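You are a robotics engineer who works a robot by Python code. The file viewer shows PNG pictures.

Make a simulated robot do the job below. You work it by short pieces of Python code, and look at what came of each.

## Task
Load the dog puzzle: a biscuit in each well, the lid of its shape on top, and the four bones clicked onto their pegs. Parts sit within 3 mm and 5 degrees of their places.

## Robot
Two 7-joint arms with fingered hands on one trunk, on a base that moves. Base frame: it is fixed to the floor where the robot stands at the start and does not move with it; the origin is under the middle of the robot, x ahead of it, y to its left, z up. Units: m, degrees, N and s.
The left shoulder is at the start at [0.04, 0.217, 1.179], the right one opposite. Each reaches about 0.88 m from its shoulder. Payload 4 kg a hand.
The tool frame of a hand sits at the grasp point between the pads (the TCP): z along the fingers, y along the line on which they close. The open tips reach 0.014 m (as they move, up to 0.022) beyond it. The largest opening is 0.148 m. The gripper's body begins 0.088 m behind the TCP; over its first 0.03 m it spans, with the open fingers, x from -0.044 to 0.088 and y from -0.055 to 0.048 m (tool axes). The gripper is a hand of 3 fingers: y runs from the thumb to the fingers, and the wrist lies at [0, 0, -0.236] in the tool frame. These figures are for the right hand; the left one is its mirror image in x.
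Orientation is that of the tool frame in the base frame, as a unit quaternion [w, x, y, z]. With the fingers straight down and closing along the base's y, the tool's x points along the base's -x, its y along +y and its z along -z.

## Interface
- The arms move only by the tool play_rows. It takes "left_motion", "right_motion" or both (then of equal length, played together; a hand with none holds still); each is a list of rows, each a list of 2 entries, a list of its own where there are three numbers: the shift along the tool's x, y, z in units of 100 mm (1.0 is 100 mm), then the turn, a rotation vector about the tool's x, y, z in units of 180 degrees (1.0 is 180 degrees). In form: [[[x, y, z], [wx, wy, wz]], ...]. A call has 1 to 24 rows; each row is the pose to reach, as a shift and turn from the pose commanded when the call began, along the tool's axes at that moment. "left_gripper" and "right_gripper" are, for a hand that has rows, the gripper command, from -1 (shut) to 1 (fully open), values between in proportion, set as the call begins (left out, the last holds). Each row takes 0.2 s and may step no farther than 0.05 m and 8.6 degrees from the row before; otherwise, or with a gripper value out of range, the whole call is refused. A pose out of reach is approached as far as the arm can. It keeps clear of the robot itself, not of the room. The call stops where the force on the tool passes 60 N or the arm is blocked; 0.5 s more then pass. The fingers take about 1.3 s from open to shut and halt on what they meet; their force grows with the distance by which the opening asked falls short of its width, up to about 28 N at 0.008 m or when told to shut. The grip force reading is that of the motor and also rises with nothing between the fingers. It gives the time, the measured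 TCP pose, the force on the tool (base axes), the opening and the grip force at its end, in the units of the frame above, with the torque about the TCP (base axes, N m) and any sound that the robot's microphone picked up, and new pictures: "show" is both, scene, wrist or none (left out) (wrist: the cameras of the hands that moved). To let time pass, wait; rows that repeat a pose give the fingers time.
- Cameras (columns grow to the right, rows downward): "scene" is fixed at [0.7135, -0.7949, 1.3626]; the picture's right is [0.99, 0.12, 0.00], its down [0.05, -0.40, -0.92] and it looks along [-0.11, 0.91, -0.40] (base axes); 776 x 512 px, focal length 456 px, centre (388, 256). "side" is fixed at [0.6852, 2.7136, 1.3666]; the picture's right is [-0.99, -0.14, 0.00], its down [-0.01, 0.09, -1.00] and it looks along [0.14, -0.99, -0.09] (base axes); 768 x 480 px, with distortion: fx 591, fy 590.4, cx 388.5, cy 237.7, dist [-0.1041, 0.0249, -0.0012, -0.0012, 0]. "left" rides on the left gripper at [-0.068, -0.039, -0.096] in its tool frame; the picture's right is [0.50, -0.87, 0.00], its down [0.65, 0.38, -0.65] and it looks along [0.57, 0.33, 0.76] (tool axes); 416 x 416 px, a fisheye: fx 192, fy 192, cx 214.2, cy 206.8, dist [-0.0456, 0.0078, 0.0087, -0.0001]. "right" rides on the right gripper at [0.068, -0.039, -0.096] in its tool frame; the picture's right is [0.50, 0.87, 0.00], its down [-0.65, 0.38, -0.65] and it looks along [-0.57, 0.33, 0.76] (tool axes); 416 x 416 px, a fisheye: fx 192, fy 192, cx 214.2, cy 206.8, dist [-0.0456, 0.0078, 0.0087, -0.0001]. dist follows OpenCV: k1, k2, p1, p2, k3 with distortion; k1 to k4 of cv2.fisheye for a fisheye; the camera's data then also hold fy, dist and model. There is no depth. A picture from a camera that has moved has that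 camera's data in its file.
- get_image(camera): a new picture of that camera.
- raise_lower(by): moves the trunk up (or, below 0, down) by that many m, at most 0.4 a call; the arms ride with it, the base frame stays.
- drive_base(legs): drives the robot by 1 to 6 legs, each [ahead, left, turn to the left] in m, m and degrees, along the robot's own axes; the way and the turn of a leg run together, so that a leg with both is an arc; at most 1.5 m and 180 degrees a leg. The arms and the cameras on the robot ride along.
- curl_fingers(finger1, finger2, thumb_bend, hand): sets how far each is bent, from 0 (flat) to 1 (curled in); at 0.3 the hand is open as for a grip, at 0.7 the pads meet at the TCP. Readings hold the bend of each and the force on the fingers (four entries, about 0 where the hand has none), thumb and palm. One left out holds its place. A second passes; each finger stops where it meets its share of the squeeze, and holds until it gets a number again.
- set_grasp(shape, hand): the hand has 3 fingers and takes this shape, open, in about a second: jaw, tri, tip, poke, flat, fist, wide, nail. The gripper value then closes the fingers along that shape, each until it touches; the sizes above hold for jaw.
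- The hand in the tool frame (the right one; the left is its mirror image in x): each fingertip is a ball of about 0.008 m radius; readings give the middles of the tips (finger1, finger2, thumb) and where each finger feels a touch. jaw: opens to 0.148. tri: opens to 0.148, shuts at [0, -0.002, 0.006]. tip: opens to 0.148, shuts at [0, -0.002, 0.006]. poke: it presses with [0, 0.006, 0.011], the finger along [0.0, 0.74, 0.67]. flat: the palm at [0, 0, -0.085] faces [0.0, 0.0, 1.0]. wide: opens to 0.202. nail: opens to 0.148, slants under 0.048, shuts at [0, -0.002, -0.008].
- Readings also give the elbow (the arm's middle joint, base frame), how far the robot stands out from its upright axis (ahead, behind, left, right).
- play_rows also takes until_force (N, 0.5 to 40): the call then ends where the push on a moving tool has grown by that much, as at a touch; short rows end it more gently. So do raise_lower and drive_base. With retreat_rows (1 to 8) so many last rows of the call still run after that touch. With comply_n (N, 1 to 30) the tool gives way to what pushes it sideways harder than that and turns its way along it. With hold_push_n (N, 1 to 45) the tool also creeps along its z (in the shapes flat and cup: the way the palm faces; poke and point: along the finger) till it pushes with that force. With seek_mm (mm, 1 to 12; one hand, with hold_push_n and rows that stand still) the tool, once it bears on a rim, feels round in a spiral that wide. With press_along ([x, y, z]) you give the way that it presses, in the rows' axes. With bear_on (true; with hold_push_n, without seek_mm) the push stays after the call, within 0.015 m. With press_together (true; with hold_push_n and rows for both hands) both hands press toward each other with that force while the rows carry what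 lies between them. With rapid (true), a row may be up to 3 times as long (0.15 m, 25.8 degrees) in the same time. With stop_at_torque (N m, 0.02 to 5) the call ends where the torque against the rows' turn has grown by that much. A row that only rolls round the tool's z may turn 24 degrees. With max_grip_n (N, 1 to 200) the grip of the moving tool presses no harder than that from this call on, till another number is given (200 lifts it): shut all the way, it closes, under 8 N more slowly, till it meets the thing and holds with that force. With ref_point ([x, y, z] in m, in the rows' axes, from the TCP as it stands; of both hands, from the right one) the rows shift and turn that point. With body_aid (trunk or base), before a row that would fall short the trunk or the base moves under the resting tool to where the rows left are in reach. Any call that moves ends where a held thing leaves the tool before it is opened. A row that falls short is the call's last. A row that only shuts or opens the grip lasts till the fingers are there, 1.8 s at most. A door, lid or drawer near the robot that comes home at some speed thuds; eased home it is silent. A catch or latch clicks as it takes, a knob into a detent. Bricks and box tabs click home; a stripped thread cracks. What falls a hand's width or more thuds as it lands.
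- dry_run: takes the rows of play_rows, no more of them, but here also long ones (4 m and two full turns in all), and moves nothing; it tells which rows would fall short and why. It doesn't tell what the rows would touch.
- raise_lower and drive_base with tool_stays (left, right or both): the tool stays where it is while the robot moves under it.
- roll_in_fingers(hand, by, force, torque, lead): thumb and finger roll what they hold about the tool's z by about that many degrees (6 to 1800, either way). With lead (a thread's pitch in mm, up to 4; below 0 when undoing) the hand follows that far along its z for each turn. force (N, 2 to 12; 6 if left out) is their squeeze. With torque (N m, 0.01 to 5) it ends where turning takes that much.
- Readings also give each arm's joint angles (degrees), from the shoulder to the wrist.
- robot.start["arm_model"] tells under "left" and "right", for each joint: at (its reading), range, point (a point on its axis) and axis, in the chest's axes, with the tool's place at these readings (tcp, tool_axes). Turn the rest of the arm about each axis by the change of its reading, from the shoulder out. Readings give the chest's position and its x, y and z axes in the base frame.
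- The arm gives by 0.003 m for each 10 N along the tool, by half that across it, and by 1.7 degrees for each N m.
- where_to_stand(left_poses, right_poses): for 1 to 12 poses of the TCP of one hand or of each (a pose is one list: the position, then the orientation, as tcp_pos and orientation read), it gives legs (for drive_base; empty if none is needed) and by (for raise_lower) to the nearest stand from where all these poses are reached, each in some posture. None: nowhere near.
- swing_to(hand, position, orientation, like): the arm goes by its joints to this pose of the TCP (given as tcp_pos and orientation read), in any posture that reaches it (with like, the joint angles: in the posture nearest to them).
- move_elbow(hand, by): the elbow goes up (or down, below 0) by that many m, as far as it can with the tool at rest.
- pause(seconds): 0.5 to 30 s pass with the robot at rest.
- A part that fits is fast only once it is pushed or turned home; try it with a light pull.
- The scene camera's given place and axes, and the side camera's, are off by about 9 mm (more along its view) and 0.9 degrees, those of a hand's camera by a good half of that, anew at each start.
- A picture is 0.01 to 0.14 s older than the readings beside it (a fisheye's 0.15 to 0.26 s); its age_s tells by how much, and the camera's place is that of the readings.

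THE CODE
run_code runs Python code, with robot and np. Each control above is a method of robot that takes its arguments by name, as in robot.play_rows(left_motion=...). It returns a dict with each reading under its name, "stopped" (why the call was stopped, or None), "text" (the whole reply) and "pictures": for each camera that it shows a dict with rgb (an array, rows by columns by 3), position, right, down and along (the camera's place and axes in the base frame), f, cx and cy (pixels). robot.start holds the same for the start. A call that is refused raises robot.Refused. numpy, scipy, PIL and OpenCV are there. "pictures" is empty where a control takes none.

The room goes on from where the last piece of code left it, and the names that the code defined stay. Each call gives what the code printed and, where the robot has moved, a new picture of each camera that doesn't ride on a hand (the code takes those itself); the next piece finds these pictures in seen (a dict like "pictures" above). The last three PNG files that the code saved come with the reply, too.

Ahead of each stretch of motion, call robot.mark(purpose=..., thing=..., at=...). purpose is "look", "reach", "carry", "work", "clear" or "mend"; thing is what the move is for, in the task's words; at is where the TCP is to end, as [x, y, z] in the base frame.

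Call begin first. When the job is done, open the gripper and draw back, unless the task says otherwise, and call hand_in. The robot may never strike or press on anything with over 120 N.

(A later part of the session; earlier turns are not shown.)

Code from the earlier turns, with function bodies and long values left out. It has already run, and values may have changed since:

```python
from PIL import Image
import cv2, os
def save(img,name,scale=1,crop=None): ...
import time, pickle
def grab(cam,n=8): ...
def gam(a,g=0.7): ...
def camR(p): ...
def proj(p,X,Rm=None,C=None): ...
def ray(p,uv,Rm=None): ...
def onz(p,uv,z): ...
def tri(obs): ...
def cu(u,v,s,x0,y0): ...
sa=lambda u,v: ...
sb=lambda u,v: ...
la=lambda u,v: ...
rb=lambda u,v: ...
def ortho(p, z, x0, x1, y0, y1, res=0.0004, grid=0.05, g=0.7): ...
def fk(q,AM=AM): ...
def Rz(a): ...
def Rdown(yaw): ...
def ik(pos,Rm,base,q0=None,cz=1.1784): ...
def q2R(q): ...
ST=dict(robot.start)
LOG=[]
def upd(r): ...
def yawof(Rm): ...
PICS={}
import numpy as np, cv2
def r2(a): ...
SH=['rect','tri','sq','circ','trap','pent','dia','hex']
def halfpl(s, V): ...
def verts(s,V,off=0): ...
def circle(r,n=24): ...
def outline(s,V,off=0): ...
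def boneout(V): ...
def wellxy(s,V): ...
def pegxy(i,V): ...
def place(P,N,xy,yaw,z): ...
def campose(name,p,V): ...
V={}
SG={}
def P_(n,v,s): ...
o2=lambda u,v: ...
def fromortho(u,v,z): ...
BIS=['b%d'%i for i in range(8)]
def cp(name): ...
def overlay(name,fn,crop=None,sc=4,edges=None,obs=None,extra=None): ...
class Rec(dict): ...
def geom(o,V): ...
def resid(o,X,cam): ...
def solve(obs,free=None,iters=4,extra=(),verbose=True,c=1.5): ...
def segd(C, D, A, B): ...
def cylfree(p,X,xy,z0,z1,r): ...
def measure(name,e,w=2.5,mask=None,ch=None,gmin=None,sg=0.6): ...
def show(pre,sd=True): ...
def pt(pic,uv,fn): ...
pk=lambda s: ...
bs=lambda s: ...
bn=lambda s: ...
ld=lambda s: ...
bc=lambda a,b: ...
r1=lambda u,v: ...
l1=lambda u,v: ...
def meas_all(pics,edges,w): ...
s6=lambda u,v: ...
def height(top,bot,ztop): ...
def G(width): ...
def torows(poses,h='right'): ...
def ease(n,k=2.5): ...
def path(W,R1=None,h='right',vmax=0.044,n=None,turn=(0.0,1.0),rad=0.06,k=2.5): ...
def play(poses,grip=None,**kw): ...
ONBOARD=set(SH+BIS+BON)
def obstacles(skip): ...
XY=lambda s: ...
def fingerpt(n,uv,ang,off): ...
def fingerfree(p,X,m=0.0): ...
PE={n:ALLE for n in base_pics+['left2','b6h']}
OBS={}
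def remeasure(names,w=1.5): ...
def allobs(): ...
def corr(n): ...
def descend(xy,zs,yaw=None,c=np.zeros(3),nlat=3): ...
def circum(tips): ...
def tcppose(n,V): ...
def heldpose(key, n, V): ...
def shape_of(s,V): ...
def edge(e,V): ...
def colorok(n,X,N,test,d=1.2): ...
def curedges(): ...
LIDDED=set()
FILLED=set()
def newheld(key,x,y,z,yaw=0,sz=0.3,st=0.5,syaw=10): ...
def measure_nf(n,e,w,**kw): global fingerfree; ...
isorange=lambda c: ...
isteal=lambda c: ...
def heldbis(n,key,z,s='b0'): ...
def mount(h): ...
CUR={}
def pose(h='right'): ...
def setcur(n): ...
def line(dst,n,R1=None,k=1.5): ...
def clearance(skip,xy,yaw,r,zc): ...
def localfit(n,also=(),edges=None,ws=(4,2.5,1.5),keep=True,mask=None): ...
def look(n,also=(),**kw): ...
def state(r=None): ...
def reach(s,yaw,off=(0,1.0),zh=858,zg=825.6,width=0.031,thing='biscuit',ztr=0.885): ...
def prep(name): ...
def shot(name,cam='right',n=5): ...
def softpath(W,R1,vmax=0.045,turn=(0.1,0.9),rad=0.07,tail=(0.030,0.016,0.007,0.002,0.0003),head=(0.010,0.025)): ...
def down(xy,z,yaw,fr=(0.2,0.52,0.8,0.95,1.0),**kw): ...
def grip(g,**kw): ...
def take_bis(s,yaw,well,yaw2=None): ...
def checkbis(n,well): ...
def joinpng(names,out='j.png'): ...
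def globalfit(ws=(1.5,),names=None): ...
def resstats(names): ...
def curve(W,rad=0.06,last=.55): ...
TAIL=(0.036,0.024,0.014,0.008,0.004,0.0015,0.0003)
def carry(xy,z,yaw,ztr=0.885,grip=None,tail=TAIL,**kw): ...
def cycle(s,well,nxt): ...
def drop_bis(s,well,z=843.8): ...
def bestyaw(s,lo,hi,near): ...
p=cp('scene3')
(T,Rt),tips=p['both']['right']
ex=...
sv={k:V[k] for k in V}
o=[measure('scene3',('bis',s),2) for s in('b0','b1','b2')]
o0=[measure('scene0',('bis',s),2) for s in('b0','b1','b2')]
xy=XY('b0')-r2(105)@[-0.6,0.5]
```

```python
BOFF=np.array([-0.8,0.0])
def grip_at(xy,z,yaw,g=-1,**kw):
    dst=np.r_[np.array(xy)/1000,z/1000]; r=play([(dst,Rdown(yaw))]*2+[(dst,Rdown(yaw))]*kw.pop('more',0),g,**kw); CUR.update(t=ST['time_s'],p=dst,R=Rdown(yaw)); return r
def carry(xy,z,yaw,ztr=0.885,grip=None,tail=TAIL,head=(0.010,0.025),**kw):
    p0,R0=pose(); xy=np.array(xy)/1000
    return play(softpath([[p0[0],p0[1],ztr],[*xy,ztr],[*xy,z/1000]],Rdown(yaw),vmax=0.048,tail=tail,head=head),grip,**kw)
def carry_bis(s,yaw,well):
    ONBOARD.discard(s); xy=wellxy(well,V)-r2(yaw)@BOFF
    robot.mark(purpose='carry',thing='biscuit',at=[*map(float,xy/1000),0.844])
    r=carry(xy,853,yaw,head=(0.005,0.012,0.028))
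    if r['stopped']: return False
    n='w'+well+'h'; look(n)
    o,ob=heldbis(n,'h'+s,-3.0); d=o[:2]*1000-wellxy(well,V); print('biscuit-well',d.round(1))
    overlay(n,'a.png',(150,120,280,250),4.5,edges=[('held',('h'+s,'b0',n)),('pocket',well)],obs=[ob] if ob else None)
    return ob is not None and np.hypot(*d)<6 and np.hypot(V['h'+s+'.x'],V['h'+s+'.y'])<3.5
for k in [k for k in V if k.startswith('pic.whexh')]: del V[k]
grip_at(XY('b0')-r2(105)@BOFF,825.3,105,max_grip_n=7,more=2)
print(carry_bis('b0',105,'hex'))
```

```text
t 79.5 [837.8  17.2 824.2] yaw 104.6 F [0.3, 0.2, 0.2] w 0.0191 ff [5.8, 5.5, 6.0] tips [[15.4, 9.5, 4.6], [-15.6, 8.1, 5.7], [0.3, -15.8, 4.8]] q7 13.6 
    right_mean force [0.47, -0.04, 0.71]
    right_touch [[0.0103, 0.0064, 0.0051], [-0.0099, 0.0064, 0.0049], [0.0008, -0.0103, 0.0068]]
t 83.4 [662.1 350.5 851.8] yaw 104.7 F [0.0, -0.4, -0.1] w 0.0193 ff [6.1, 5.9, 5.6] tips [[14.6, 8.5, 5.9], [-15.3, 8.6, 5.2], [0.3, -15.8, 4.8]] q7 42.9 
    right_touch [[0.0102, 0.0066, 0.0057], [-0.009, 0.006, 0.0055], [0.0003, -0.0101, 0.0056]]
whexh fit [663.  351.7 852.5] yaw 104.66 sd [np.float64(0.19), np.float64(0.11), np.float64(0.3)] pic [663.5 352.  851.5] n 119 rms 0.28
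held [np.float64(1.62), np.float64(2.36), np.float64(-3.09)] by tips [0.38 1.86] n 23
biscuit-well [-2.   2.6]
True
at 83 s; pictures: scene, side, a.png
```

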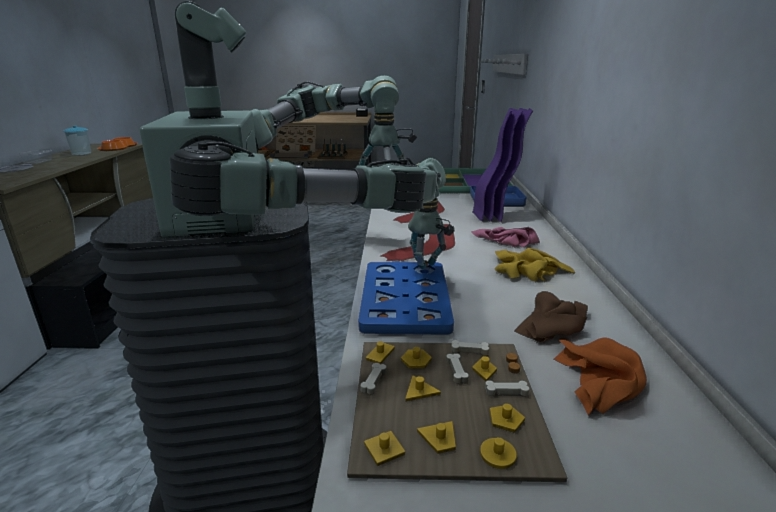

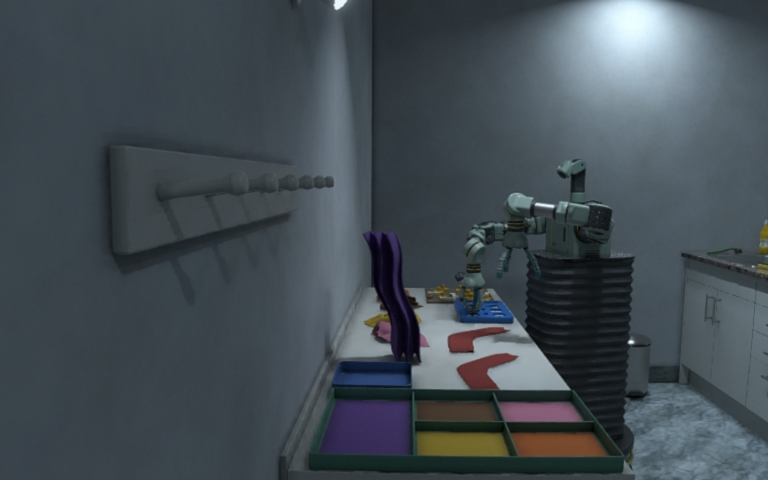

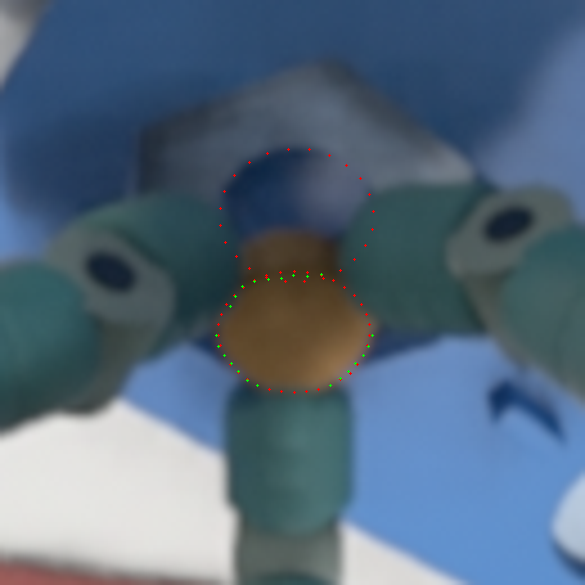

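```python
V['hb0.x'],V['hb0.y']=0.5,1.8
ok=drop_bis('b0','hex',843.4); print(ok)
if ok:
    reach('b2',bestyaw('b2',15,135,105)); look('b2h',['b2']); show(['b2']); overlay('b2h','c.png',(110,90,320,290),3,edges=curedges())
joinpng([n for n in['b.png','c.png'] if os.path.exists(n)])
```

```text
want [664.2 350.1]
t 84.3 [664.1 351.1 843.1] yaw 104.7 F [-0.1, -1.0, -0.5] w 0.0187 ff [6.1, 5.4, 5.2] tips [[15.7, 9.1, 5.4], [-15.3, 8.6, 5.2], [0.1, -15.0, 5.0]] q7 42.8 
    right_touch [[0.0098, 0.0072, 0.0055], [-0.01, 0.0071, 0.0048], [0.0, -0.0103, 0.0056]]
t 85.4 [664.1 351.2 843. ] yaw 104.7 F [-0.7, 0.2, -0.2] w 0.0313 ff [0.0, 0.0, 0.0] tips [[19.3, 12.1, 6.2], [-19.5, 11.9, 5.8], [-0.4, -23.2, 6.4]] q7 42.9 
    right_mean force [0.02, 0.06, -0.02]
whexr fit [663.8 351.5 842.7] yaw 104.62 sd [np.float64(0.18), np.float64(0.11), np.float64(0.22)] pic [663.4 350.4 843.4] n 115 rms 0.36
orange inside 391 outside 0 mm2
True
yaw 125 clearance 6.7
t 89.7 [859.8 -56.7 857.4] yaw 124.8 F [0.3, -0.3, 1.8] w 0.0319 ff [0.0, 0.1, 0.1] tips [[19.3, 12.1, 6.2], [-19.5, 11.9, 5.8], [-0.4, -23.2, 6.4]] q7 -16.5 
b2h fit [861.2 -57.  858. ] yaw 124.84 sd [np.float64(0.13), np.float64(0.12), np.float64(0.18)] pic [861.5 -56.3 858.1] n 293 rms 0.27
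b2.x 858.45(0.20)  b2.y -57.91(0.17)
at 90 s; pictures: scene, side, j.png
```

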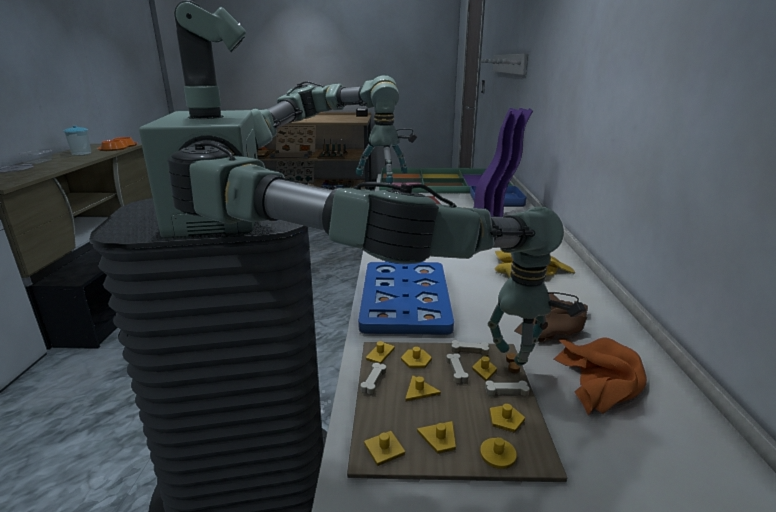

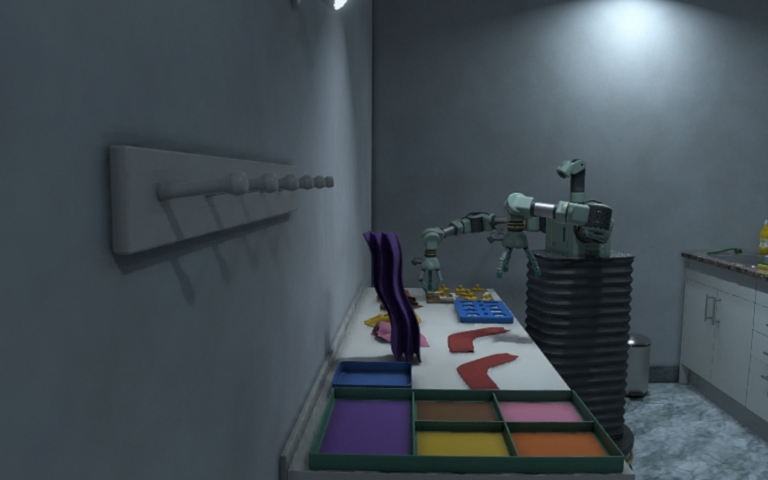

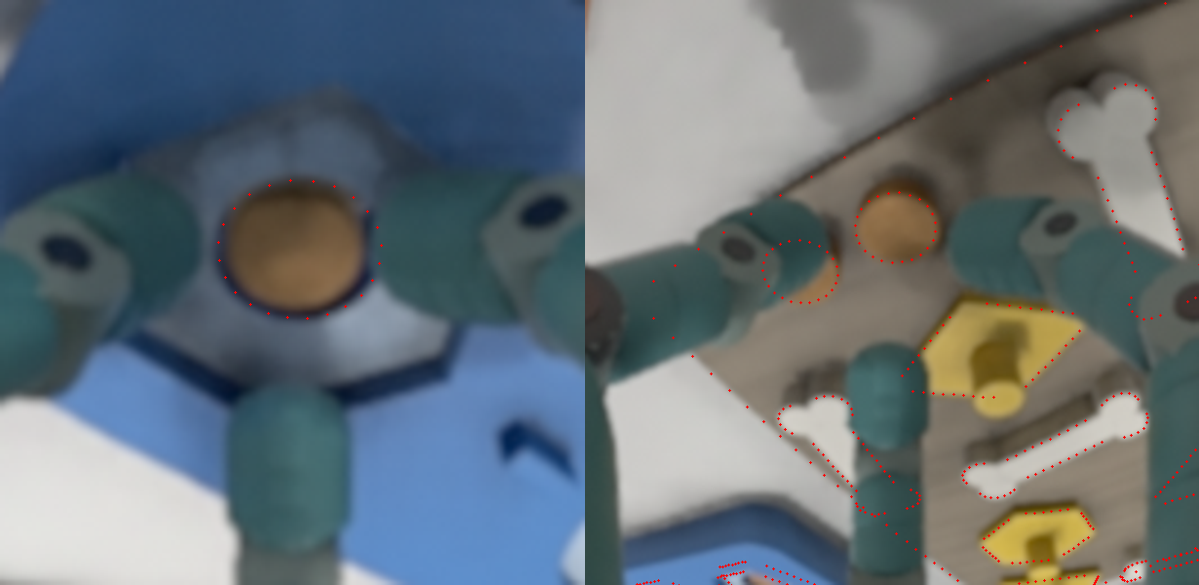

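```python
def cycle(s,well,nxt):
    yaw=round(yawof(pose()[1])/5)*5.
    down(XY(s)-r2(yaw)@BOFF,825.8,yaw); look(s+'d',[s]); off=r2(-yaw)@(XY(s)-pose()[0][:2]*1000); print('off in hand',off.round(2))
    if np.hypot(*(off-BOFF))>4: print('CHECK centring'); return False
    grip_at(XY(s)-r2(yaw)@BOFF,825.3,yaw,max_grip_n=7,more=2)
    if not carry_bis(s,yaw,well): print('CHECK the grip'); return False
    c,_=circum(PICS['w'+well+'h']['tips']); k='h'+s
    V[k+'.x'],V[k+'.y']=0.5*(V[k+'.x']-c[0]),0.5*(V[k+'.y']+c[1]+0.5)
    if not drop_bis(s,well,843.6): print('CHECK the well'); return False
    if nxt:
        reach(nxt,bestyaw(nxt,15,135,yaw),off=BOFF); look(nxt+'h',[nxt]); show([nxt]); overlay(nxt+'h','c.png',(110,90,320,290),3,edges=curedges())
    return True
print(cycle('b2','sq','b1')); joinpng([n for n in['a.png','b.png','c.png'] if os.path.exists(n)])
```

```text
t 91.1 [855.8 -56.6 824.1] yaw 125.2 F [-0.1, -1.2, 0.3] w 0.0319 ff [0.0, 0.0, 0.0] tips [[19.3, 12.1, 6.2], [-19.5, 11.9, 5.8], [-0.4, -23.2, 6.4]] q7 -14.9 
b2d fit [857.3 -56.  827.4] yaw 125.20 sd [np.float64(0.15), np.float64(0.13), np.float64(0.16)] pic [856.9 -56.6 825.2] n 188 rms 0.27
off in hand [-2.24  0.55]
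t 92.4 [857.4 -58.4 824.4] yaw 125.1 F [0.3, -1.7, 2.0] w 0.0195 ff [8.2, 5.5, 7.1] tips [[15.3, 9.7, 6.5], [-13.7, 7.9, 5.4], [-0.2, -15.5, 5.1]] q7 -15.1 
    right_mean force [-0.27, -0.36, 3.21]
    right_touch [[0.0128, 0.0058, 0.008], [-0.0088, 0.005, 0.0049], [-0.0003, -0.011, 0.0055]]
t 96.2 [561.2 257.  849.8] yaw 125.2 F [-0.1, 0.7, -0.3] w 0.0194 ff [5.9, 5.0, 6.2] tips [[15.3, 9.7, 6.5], [-13.7, 7.9, 5.4], [-0.2, -17.1, 5.8]] q7 48.9 
    right_touch [[0.0099, 0.0055, 0.0059], [-0.0095, 0.005, 0.0045], [0.0022, -0.011, 0.0053]]
wsqh fit [561.7 257.2 851.4] yaw 125.13 sd [np.float64(0.12), np.float64(0.11), np.float64(0.14)] pic [561.  257.5 851.8] n 122 rms 0.21
held [np.float64(0.33), np.float64(0.57), np.float64(-2.46)] by tips [-1.35  0.78] n 17
biscuit-well [-2.1 -0.7]
want [563.2 258.6]
t 97.7 [560.7 260.3 841.5] yaw 125.2 F [0.1, -0.3, -0.7] w 0.0194 ff [5.8, 5.1, 6.1] tips [[15.3, 9.7, 6.5], [-13.7, 7.9, 5.4], [-0.2, -17.1, 5.8]] q7 48.8 
    right_touch [[0.01, 0.0049, 0.0057], [-0.0086, 0.0056, 0.0048], [0.0012, -0.0112, 0.0063]]
t 98.9 [562.4 258.6 842.8] yaw 125.2 F [0.2, 0.2, 0.3] w 0.0303 ff [0.1, 0.1, 0.1] tips [[20.3, 11.4, 6.6], [-20.4, 10.7, 5.3], [-0.1, -22.1, 6.5]] q7 48.7 
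    right_mean force [-0.25, -0.03, 0.05]
wsqr fit [562.7 259.1 841.7] yaw 125.17 sd [np.float64(0.09), np.float64(0.09), np.float64(0.11)] pic [561.7 259.  843.1] n 132 rms 0.19
orange inside 306 outside 0 mm2
yaw 115 clearance 7.8
t 103.0 [854.9 -27.  857.8] yaw 115.1 F [-1.1, 0.6, -0.3] w 0.0306 ff [0.1, 0.1, 0.1] tips [[20.3, 11.4, 6.6], [-20.4, 10.7, 5.3], [-0.1, -22.1, 6.5]] q7 -3.2 
b1h fit [856.6 -27.3 857.6] yaw 115.07 sd [np.float64(0.15), np.float64(0.13), np.float64(0.19)] pic [855.3 -26.5 857.3] n 194 rms 0.24
b1.x 857.27(0.14)  b1.y -27.65(0.14)
True
at 103 s; pictures: scene, side, j.png
```

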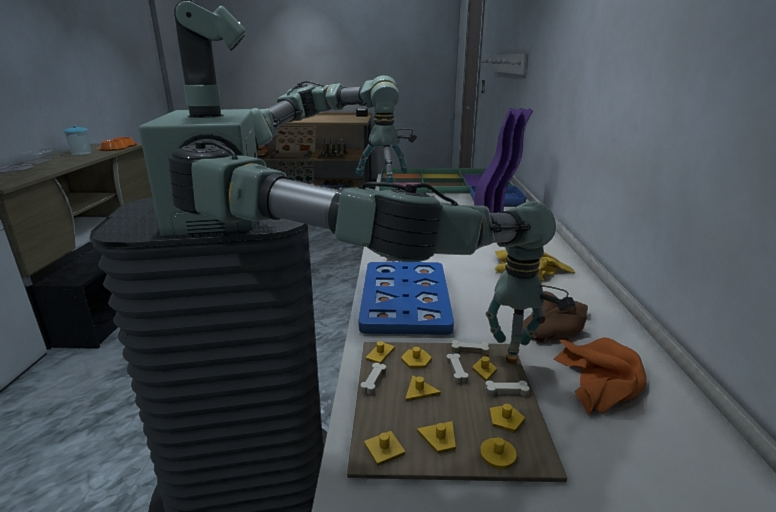

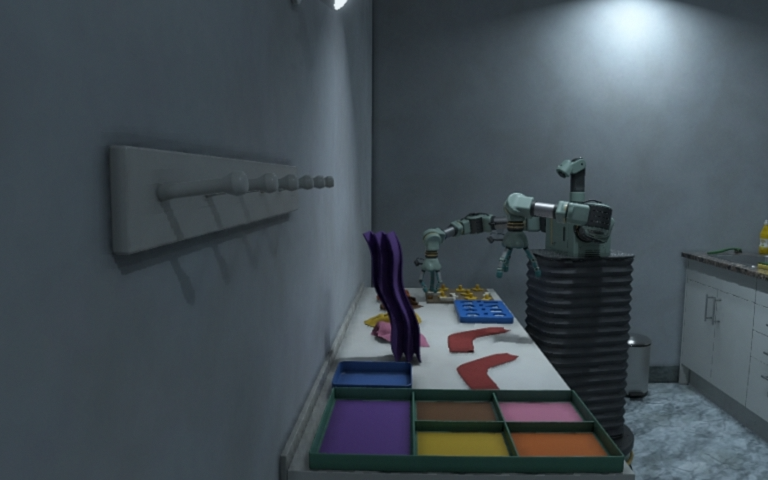

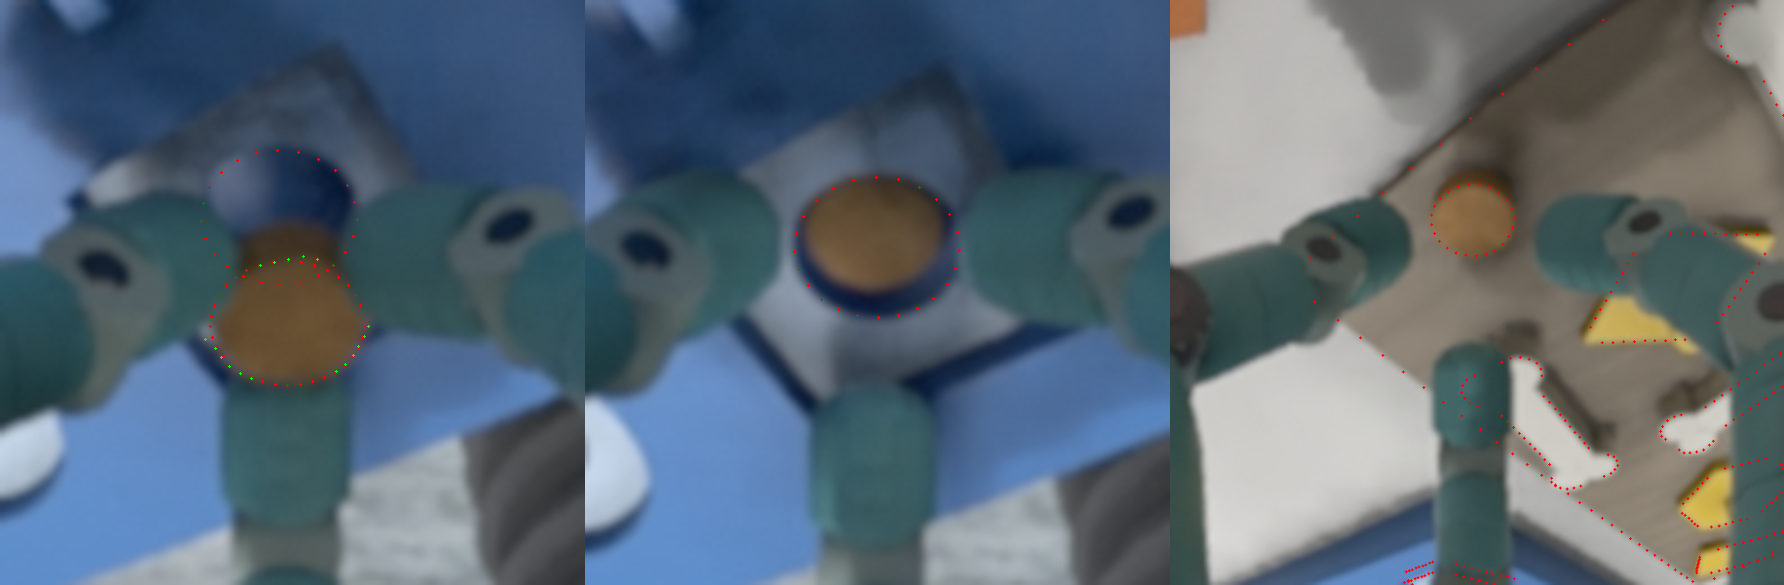

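```python
for n in('b0d','b2d'): SG['pic.%s.tz'%n]=(SG['pic.%s.tz'%n][0]+1.2,1.5)
def cycle(s,well):
    yaw=round(yawof(pose()[1])/5)*5.
    down(XY(s)-r2(yaw)@BOFF,825.8,yaw,fr=(0.22,0.55,0.82,0.96,0.995,1.0)); look(s+'d',[s]); off=r2(-yaw)@(XY(s)-pose()[0][:2]*1000); print('off in hand',off.round(2))
    if np.hypot(*(off-BOFF))>4: print('CHECK centring'); return False
    grip_at(XY(s)-r2(yaw)@BOFF,825.5,yaw,max_grip_n=7,more=2)
    if not carry_bis(s,yaw,well): print('CHECK the grip'); return False
    c,_=circum(PICS['w'+well+'h']['tips']); k='h'+s
    V[k+'.x'],V[k+'.y']=0.5*(V[k+'.x']-c[0]),0.5*(V[k+'.y']+c[1]+0.5)
    if not drop_bis(s,well,843.8): print('CHECK the well'); return False
    return True
print(cycle('b1','circ')); joinpng([n for n in['a.png','b.png'] if os.path.exists(n)])
```

```text
t 104.2 [855.8 -26.3 825.8] yaw 115.2 F [-0.9, -0.8, -0.5] w 0.0306 ff [0.0, 0.1, 0.0] tips [[20.3, 11.4, 6.6], [-20.4, 10.7, 5.3], [-0.1, -22.1, 6.5]] q7 -3.0 
b1d fit [856.3 -26.3 828.7] yaw 115.08 sd [np.float64(0.15), np.float64(0.11), np.float64(0.17)] pic [856.  -27.1 826.3] n 149 rms 0.29
off in hand [-1.62 -0.27]
t 105.5 [856.8 -26.4 824.9] yaw 114.7 F [0.3, -1.7, 3.6] w 0.0179 ff [9.6, 5.7, 7.7] tips [[14.8, 9.6, 6.1], [-14.6, 7.8, 6.1], [-0.1, -15.7, 5.8]] q7 -2.8 
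    right_mean force [-0.09, -1.41, 4.91]
    right_touch [[0.0115, 0.0069, 0.0092], [-0.0086, 0.0047, 0.0056], [0.0015, -0.0107, 0.007]]
t 110.6 [556.8 341.5 849.6] yaw 114.7 F [0.0, 0.1, -0.1] w 0.017 ff [6.7, 5.3, 7.1] tips [[14.8, 9.3, 5.7], [-13.7, 8.0, 5.3], [-0.1, -15.7, 5.8]] q7 54.1 
    right_touch [[0.0111, 0.0046, 0.0061], [-0.009, 0.0048, 0.0042], [0.002, -0.0115, 0.0065]]
wcirch fit [556.3 341.3 849.1] yaw 114.63 sd [np.float64(0.13), np.float64(0.12), np.float64(0.18)] pic [557.5 339.9 849.8] n 73 rms 0.11
held [np.float64(0.11), np.float64(0.81), np.float64(-2.69)] by tips [-0.92  1.53] n 16
biscuit-well [0.6 1.7]
want [555.6 340.1]
t 111.4 [554.8 340.2 844.1] yaw 114.7 F [0.3, 0.1, 0.2] w 0.017 ff [6.7, 5.4, 7.1] tips [[14.8, 9.3, 5.7], [-13.7, 8.0, 5.3], [-0.1, -15.7, 5.8]] q7 54.5 
    right_touch [[0.0104, 0.0047, 0.0057], [-0.0092, 0.0059, 0.0054], [0.0012, -0.0109, 0.0064]]
t 112.6 [554.8 340.3 844.1] yaw 114.7 F [0.6, 0.7, -0.7] w 0.03 ff [0.0, 0.0, 0.0] tips [[20.1, 11.8, 6.0], [-19.9, 11.8, 5.4], [-0.6, -24.1, 6.0]] q7 54.5 
    right_mean force [-0.08, 0.19, 0.01]
wcircr fit [554.9 340.7 843.9] yaw 114.64 sd [np.float64(0.13), np.float64(0.11), np.float64(0.16)] pic [555.  342.  844.4] n 67 rms 0.12
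orange inside 363 outside 0 mm2
True
at 113 s; pictures: scene, side, j.png
```

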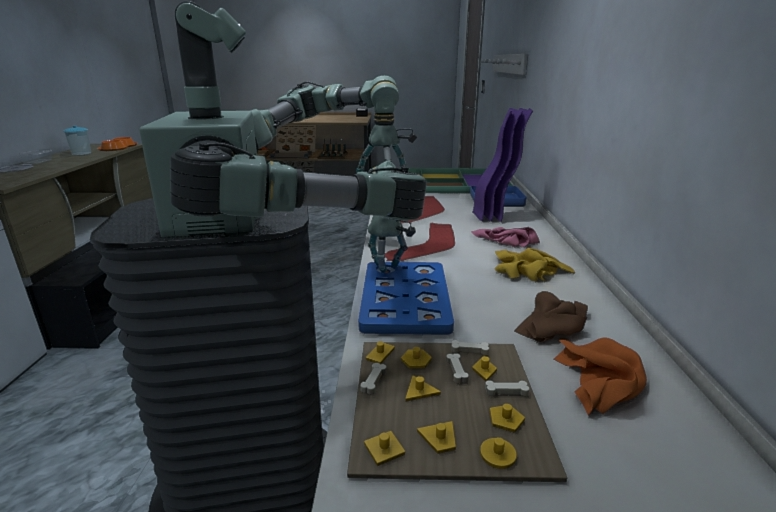

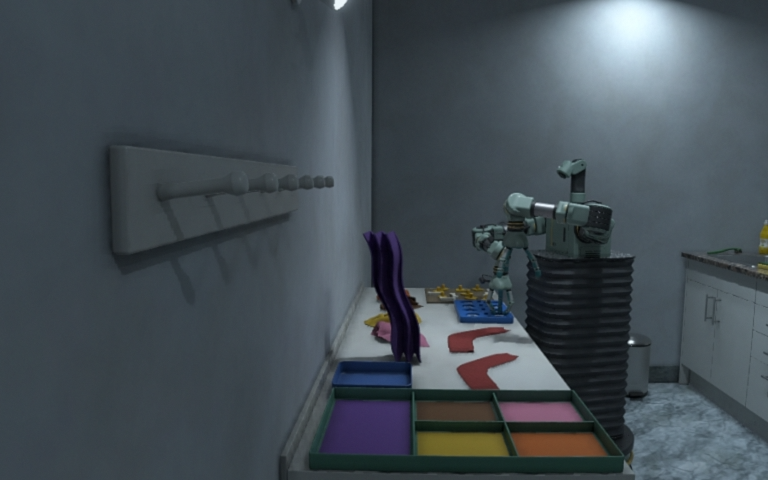

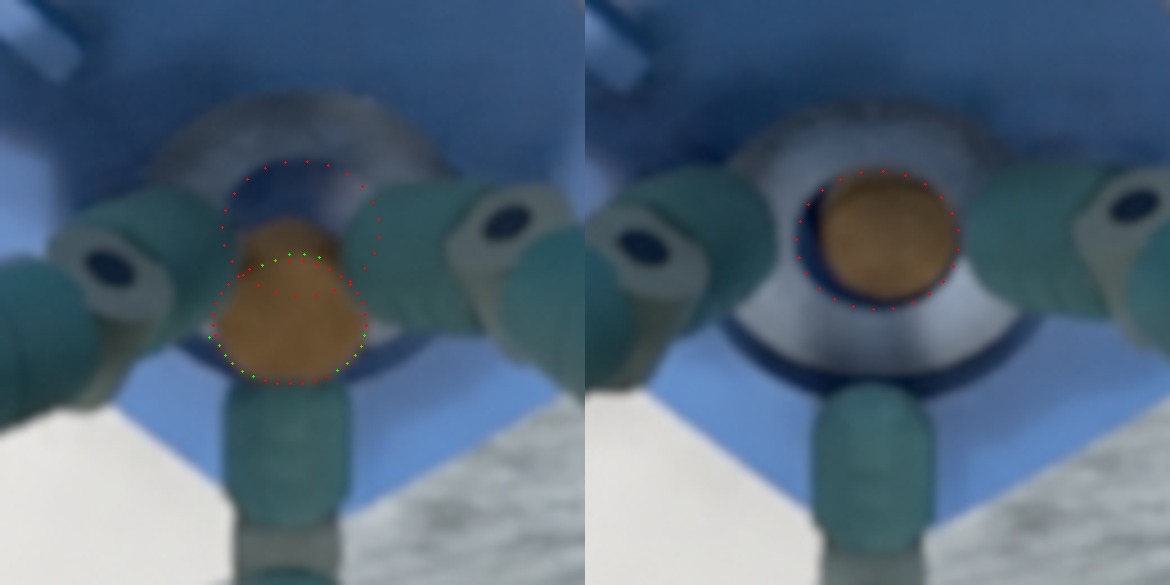

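```python
SG['pic.b1d.tz']=(SG['pic.b1d.tz'][0]+2,1.5)
shot('scene4','scene',4); prep('scene4'); shot('left4','left',8); prep('left4')
save(gam(PICS['scene4']['rgb']),'a.png',8,(350,255,460,340))
ims=[overlay('b5h0',None,(130,20,300,150),4.5,edges=[]),overlay('b3h',None,(250,60,380,190),4.5,edges=[])]
Image.fromarray(np.hstack([np.array(i) for i in ims])).save('b.png')
overlay('wcircr','c.png',None,2.2,edges=[])
```

```text
at 113 s; pictures: a.png, b.png, c.png
```

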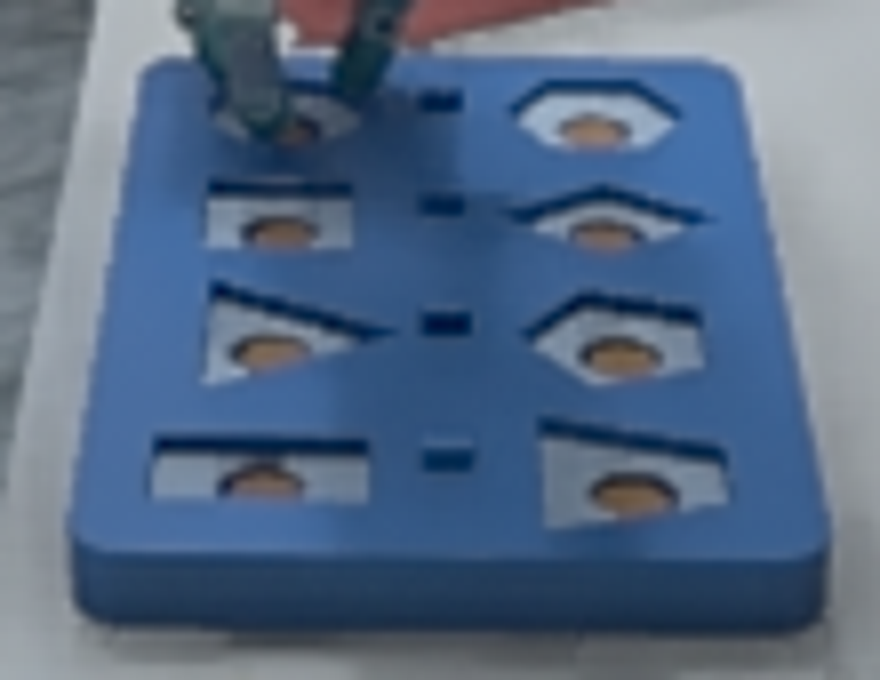

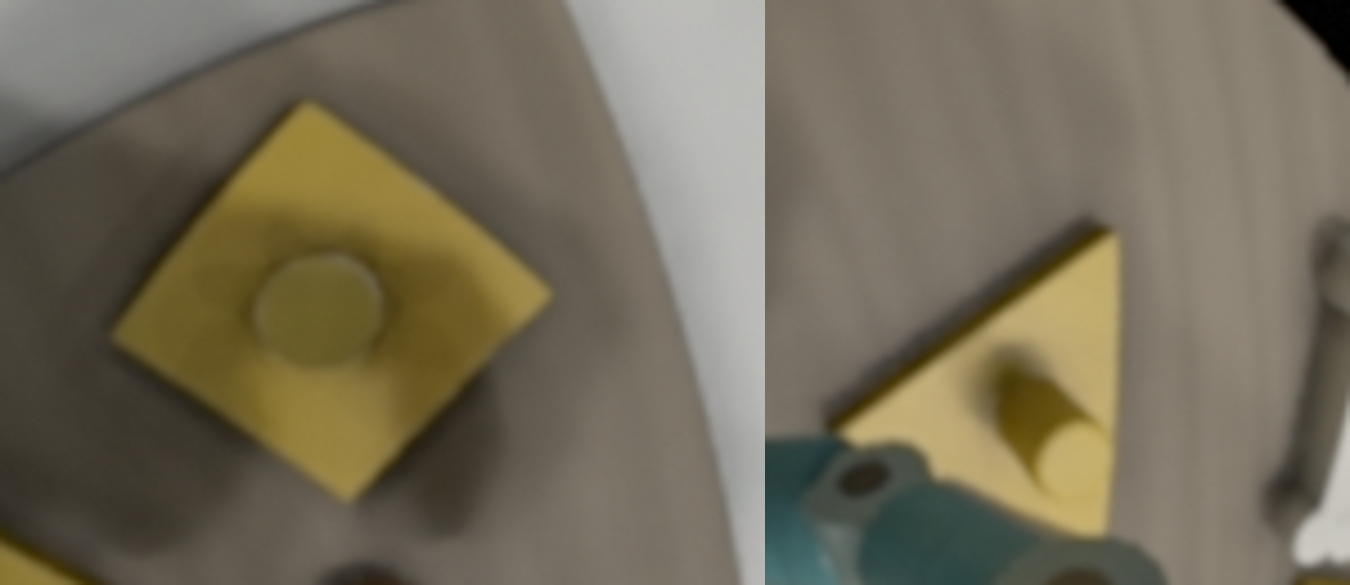

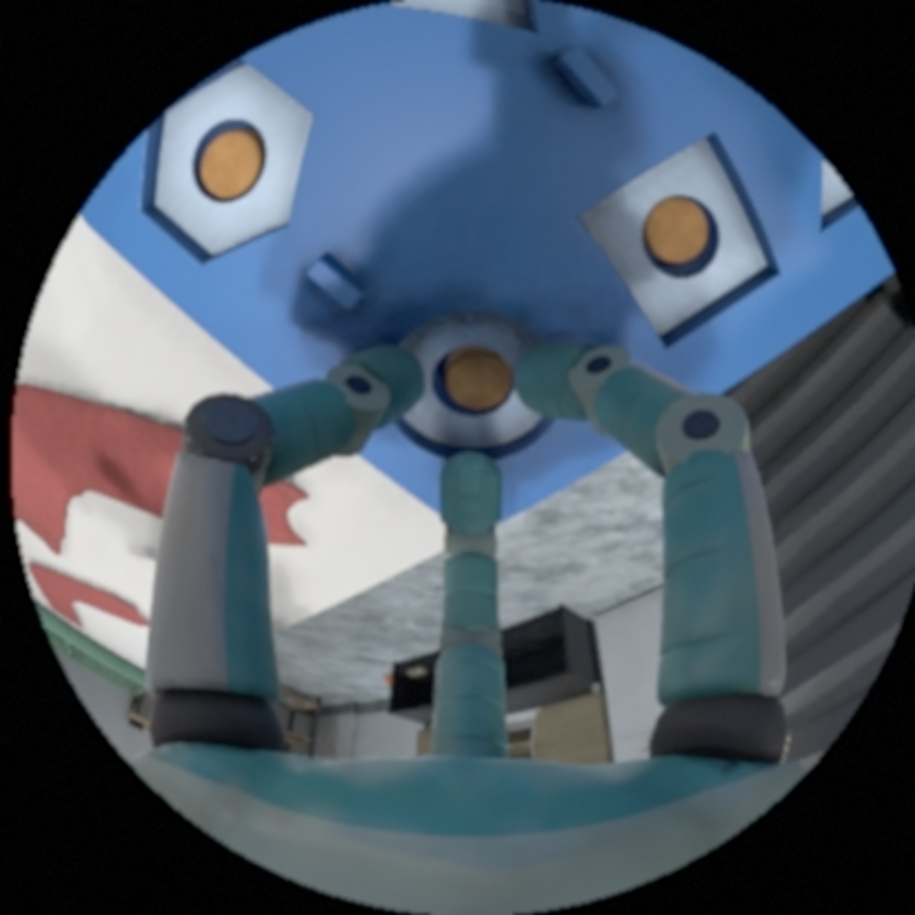

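```python
lib5=r'''
edge1=globals().get('edge1',edge)
def edge(e,V):
    k,s=e
    if k=='pzout':
        a,b=V['po.a'],V['po.b']; t=np.linspace(-1,1,40); t2=np.linspace(-1,1,24)
        P=np.vstack([np.c_[np.full(40,a),t*(b-25)],np.c_[np.full(40,-a),t*(b-25)],np.c_[t2*(a-25),np.full(24,b)],np.c_[t2*(a-25),np.full(24,-b)]])
        N=-np.repeat(np.array([[1,0],[-1,0],[0,1],[0,-1.]]),[40,40,24,24],0)
        return place(P,N,[V['pz.x'],V['pz.y']],V['pz.yaw'],V['pz.z']+V['po.dz'])
    if k=='knob': return place(*circle(V['knob.r'],20),[V[s+'.x'],V[s+'.y']],0,V['bd.z']+V['lid.t']+V['knob.h'])
    if k=='wtopfar': return place(*outline(s,V,V['clr']+V['b.wt']),wellxy(s,V),V['pz.yaw'],V['pz.z'])[0],-place(*outline(s,V),wellxy(s,V),V['pz.yaw'],V['pz.z'])[1]
    if k=='placed': return place(*outline(s,V),wellxy(s,V)+r2(V['pz.yaw'])@[V['in'+s+'.x'],V['in'+s+'.y']],V['pz.yaw']+V['in'+s+'.yaw'],V['pz.z']+V['in.z']+V['in'+s+'.z'])
    return edge1(e,V)
measure1=globals().get('measure1',measure)
def measure(name,e,w=2.5,mask=None,ch=None,gmin=None,sg=0.6):
    k,s=e; p=cp(name)
    if k in('pzout','knob','wtopfar','placed'):
        X,N=edge(e,V); D=X-p['position']; dist=np.linalg.norm(D,axis=1); D/=dist[:,None]; face=(D*N).sum(1); mmpx=dist.mean()*1000/p['f']
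        if k=='pzout': ok=(face<-0.05)&colorok(name,X,N,lambda c:c[:,2]<1.25*c[:,0],3*mmpx)&colorok(name,X,N,lambda c:c[:,2]>1.4*c[:,0],-3*mmpx); ch=[1,0,0]
        if k=='knob': ok=face<-0.2; gmin=3
        if k=='wtopfar':
            uv=proj(p,X); uf=proj(p,X-[0,0,V['pz.d']/1000]); t=proj(p,X+np.cross([0,0,1.],N)*1e-4)-uv; t/=np.linalg.norm(t,axis=1,keepdims=True); d=uf-uv
            ok=(face<-0.2)&(abs(d[:,0]*t[:,1]-d[:,1]*t[:,0])>4.0); ch=[0,.3,.7]
        if k=='placed': z=V['pz.z']; ok=cylfree(p,X,wellxy(s,V),z,z+20,8+2.5*mmpx); ch=[.8,.2,0]
        m0=mask; mask=lambda p,X:ok&(m0(p,X) if m0 else True)
    return measure1(name,e,w,mask,ch,gmin,sg)
def curedges():
    E=[('board',''),('pzout','')]
    for s in ONBOARD: E+=[('lid',s),('knob',s)] if s in SH else [('bis',s)] if s in BIS else [('bone',s)]
    for s in SH:
        if s not in LIDDED: E+=[('wtop',s),('wfloor',s),('wtopfar',s)]+([('pocket',s)] if s not in FILLED else [])
        else: E.append(('placed',s))
    return E
'''
open('lib5.py','w').write(lib5); exec(lib5)
for n,v,s in[('po.a',107,5),('po.b',172,5),('po.dz',0,1),('knob.r',7.7,1),('knob.h',18,3),('b.wt',0,.5),('in.z',0,2)]: P_(n,v,s)
for n in PE: PE[n]=list(PE[n])+[('pzout','')]+[('knob',s) for s in SH]+[('wtopfar',s) for s in SH]
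for n in PE:
    if n.startswith('w') and n not in('w0h','w0r'): pass
t=time.time()
for w in(4,2):
    tmp=[o for n in ['scene0','left0','left1','right1','b5h','b4h','b3h','b2h','b6h','wtraph'] for e in [('pzout','')]+[('knob',s) for s in SH] for o in [measure(n,e,w)] if o]
    solve(tmp,free=lambda k:k.startswith(('po.','knob.')),iters=3)
show(['po','knob'])
globalfit(); show(['po','knob']); print(time.time()-t); resstats([n for n in OBS if n[0] in 'bw'])
overlay('wcircr','c.png',None,2.5,edges=[],obs=OBS['wcircr'])
```

```text
{'scene0': (169, 0.15), 'left0': (92, 0.11), 'left1': (93, 0.15), 'right1': (106, 0.23), 'b5h': (25, 0.2), 'b4h': (43, 0.32), 'b3h': (32, 0.35), 'b2h': (33, 0.24), 'b6h': (15, 0.49), 'wtraph': (24, 0.22)}
{'scene0': (171, 0.16), 'left0': (91, 0.09), 'left1': (94, 0.16), 'right1': (106, 0.24), 'b5h': (25, 0.23), 'b4h': (44, 0.34), 'b3h': (31, 0.36), 'b2h': (33, 0.21), 'b6h': (13, 0.49), 'wtraph': (27, 0.22)}
pocket.r 12.80(0.04)  po.a 107.19(0.11)  po.b 169.90(0.16)  po.dz 0.15(0.20)  knob.r 7.10(0.14)  knob.h 19.67(0.17)
{'scene0': (1167, 0.19), 'left0': (508, 0.22), 'left1': (505, 0.17), 'right0': (1006, 0.29), 'right1': (1089, 0.19), 'left2': (131, 0.13), 'b6h': (294, 0.22), 'b6d': (155, 0.2), 'b6g': (135, 0.18), 'w0h': (300, 0.26), 'w0r': (302, 0.3), 'b5h': (379, 0.23), 'wtrih': (327, 0.3), 'wtrir': (321, 0.28), 'b4h': (380, 0.21), 'wtraph': (346, 0.23), 'wtrapr': (308, 0.24), 'b3h': (393, 0.21), 'wpenth': (267, 0.27), 'wpentr': (262, 0.24), 'b7h': (224, 0.2), 'wdiah': (164, 0.17), 'wdiar': (177, 0.17), 'b0h': (275, 0.24), 'b0d': (185, 0.18), 'whexh': (162, 0.24), 'whexr': (166, 0.23), 'b2h': (324, 0.21), 'b2d': (203, 0.21), 'wsqh': (185, 0.18), 'wsqr': (195, 0.14), 'b1h': (200, 0.17), 'b1d': (153, 0.22), 'wcirch': (118, 0.09), 'wcircr': (123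, 0.09)}
cam.right.rx 0.04(0.03)  cam.right.tx 1.45(0.26)  cam.right.ry -0.30(0.04)  cam.right.ty 4.09(0.32)  cam.right.rz 0.02(0.04)  cam.right.tz 5.90(0.37)
pz.x 620.77(0.23)  pz.y 222.24(0.24)  pz.z 828.07(0.44)  pz.yaw 5.73(0.04)  pz.du 53.88(0.05)  pz.dv 81.82(0.08)  pz.d 6.51(0.07)  clr 0.56(0.05)  b.w -0.00(0.00)  b.wf -0.30(0.05)  pocket.r 12.82(0.04)  bd.z 810.41(0.41)  lid.t 7.90(0.21)  bis.r 10.67(0.05)  bis.h 11.74(0.24)  bone.h 14.47(0.21)  bone.w 8.21(0.04)  bone.r 7.85(0.11)  bone.cx 29.89(0.08)  bone.cy 5.88(0.12)  bd.x 728.01(0.33)  bd.y -150.09(0.32)  bd.yaw 5.86(0.07)  bd.a 159.62(0.21)  bd.b 169.50(0.22)  b.wt 0.49(0.09)
pocket.r 12.82(0.04)  po.a 107.26(0.12)  po.b 169.66(0.20)  po.dz 0.18(0.12)  knob.r 7.04(0.12)  knob.h 19.55(0.14)
48.45780396461487
('bis', 'far') 177 0.11 +- 0.33 px
('bis', 'near') 249 0.07 +- 0.22 px
('bis', 'side') 99 -0.17 +- 0.69 px
('board', 'near') 347 0.05 +- 0.18 px
('board', 'side') 28 -0.10 +- 0.21 px
('bone', 'far') 561 0.04 +- 0.23 px
('bone', 'near') 520 0.05 +- 0.18 px
('bone', 'side') 137 -0.05 +- 0.30 px
('knob', 'near') 237 -0.01 +- 0.23 px
('lid', 'far') 466 0.05 +- 0.19 px
('lid', 'near') 663 0.04 +- 0.18 px
('lid', 'side') 202 0.00 +- 0.14 px
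('pocket', 'far') 219 -0.23 +- 0.28 px
('pocket', 'near') 293 0.46 +- 0.22 px
('pocket', 'side') 68 0.00 +- 0.22 px
('pzout', 'near') 396 -0.01 +- 0.16 px
('pzout', 'side') 10 0.35 +- 0.38 px
('wfloor', 'far') 1005 0.10 +- 0.21 px
('wfloor', 'side') 95 -0.22 +- 0.19 px
('wtop', 'near') 661 0.01 +- 0.19 px
('wtop', 'side') 78 -0.04 +- 0.23 px
('wtopfar', 'near') 512 -0.03 +- 0.14 px
at 113 s; pictures: c.png
```

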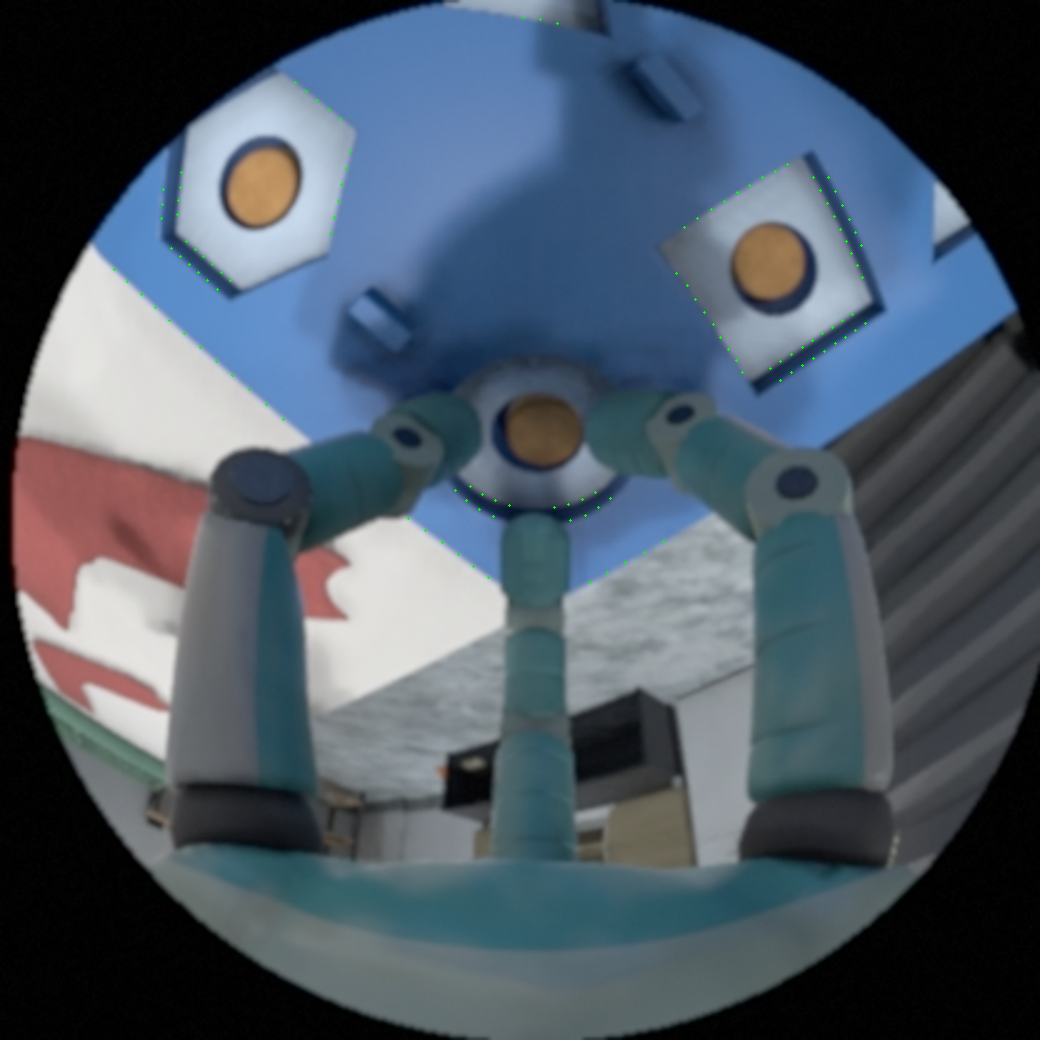

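```python
def cropat(n,X,half=32,sc=8,edges=(),extra=None):
    uv=proj(cp(n),np.array(X)/1000); c=np.round(uv).astype(int); return overlay(n,None,(c[0]-half,c[1]-half,c[0]+half,c[1]+half),sc,edges=list(edges),extra=extra)
def tile(ims,fn,cols=3):
    w,h=ims[0].size; rows=(len(ims)+cols-1)//cols; T=Image.new('RGB',(w*cols,h*rows))
    for i,m in enumerate(ims): T.paste(m,((i%cols)*w,(i//cols)*h))
    T.save(fn)
ims=[]
for n,s in[('b6d','hex'),('b2d','dia'),('b4h','dia'),('b6d','n3'),('b2d','n1'),('b3h','n2')]:
    e=('lid',s) if s in SH else ('bone',s); X=edge(e,V)[0][::3].copy(); X[:,2]=V['bd.z']/1000
    ims.append(cropat(n,[*XY(s),818],36,7,extra=X))
tile(ims,'a.png')
```

```text
at 113 s; pictures: a.png
```

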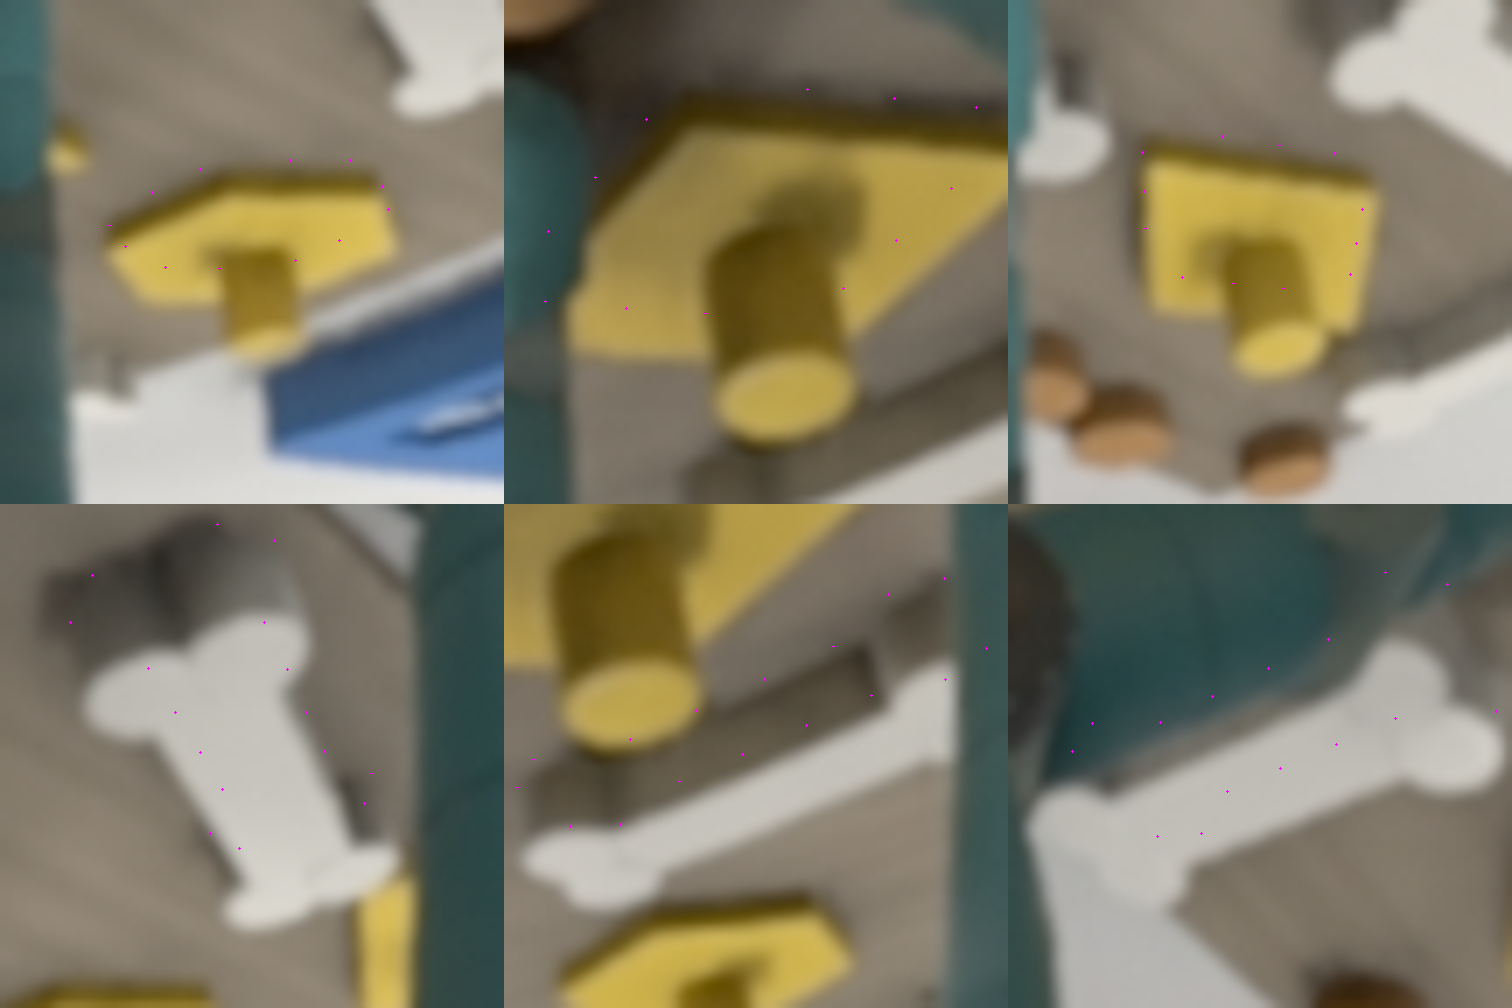

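```python
setcur('wcircr')
def settle():
    r=upd(robot.pause(seconds=0.5)); return r
KOFF=np.array([-0.6,0.0]); ZK=835.0
def reach_lid(s,yaw):
    xy=XY(s)-r2(yaw)@KOFF
    robot.mark(purpose='reach',thing='lid',at=[*map(float,xy/1000),ZK/1000])
    r=carry(xy,ZK+1.5,yaw,ztr=0.89,grip=G(0.029),tail=(0.036,0.026,0.016,0.008,0.002))
    if r['stopped']: return False
    settle(); look(s+'d',[s]); show([s+'.x',s+'.y']); off=r2(-yaw)@(XY(s)-pose()[0][:2]*1000); print('off in hand',off.round(2))
    overlay(s+'d','c.png',(120,90,310,280),3,edges=curedges()); return np.hypot(*off)<5
print(reach_lid('circ',115))
```

```text
t 117.7 [ 806.3 -271.5  837. ] yaw 115.2 F [-0.9, 0.0, 0.2] w 0.0288 ff [0.1, 0.0, 0.0] tips [[19.0, 11.0, 6.1], [-19.9, 11.8, 5.4], [0.2, -24.0, 6.1]] q7 -22.7 
circd fit [ 807.4 -270.9  837.7] yaw 115.23 sd [np.float64(0.15), np.float64(0.16), np.float64(0.19)] pic [ 807.2 -271.1  838.5] n 130 rms 0.17
circ.x 807.88(0.08)  circ.y -272.20(0.07)  circ.yaw 1.69(2.48)
off in hand [-1.4   0.11]
True
at 118 s; pictures: scene, side, c.png
```

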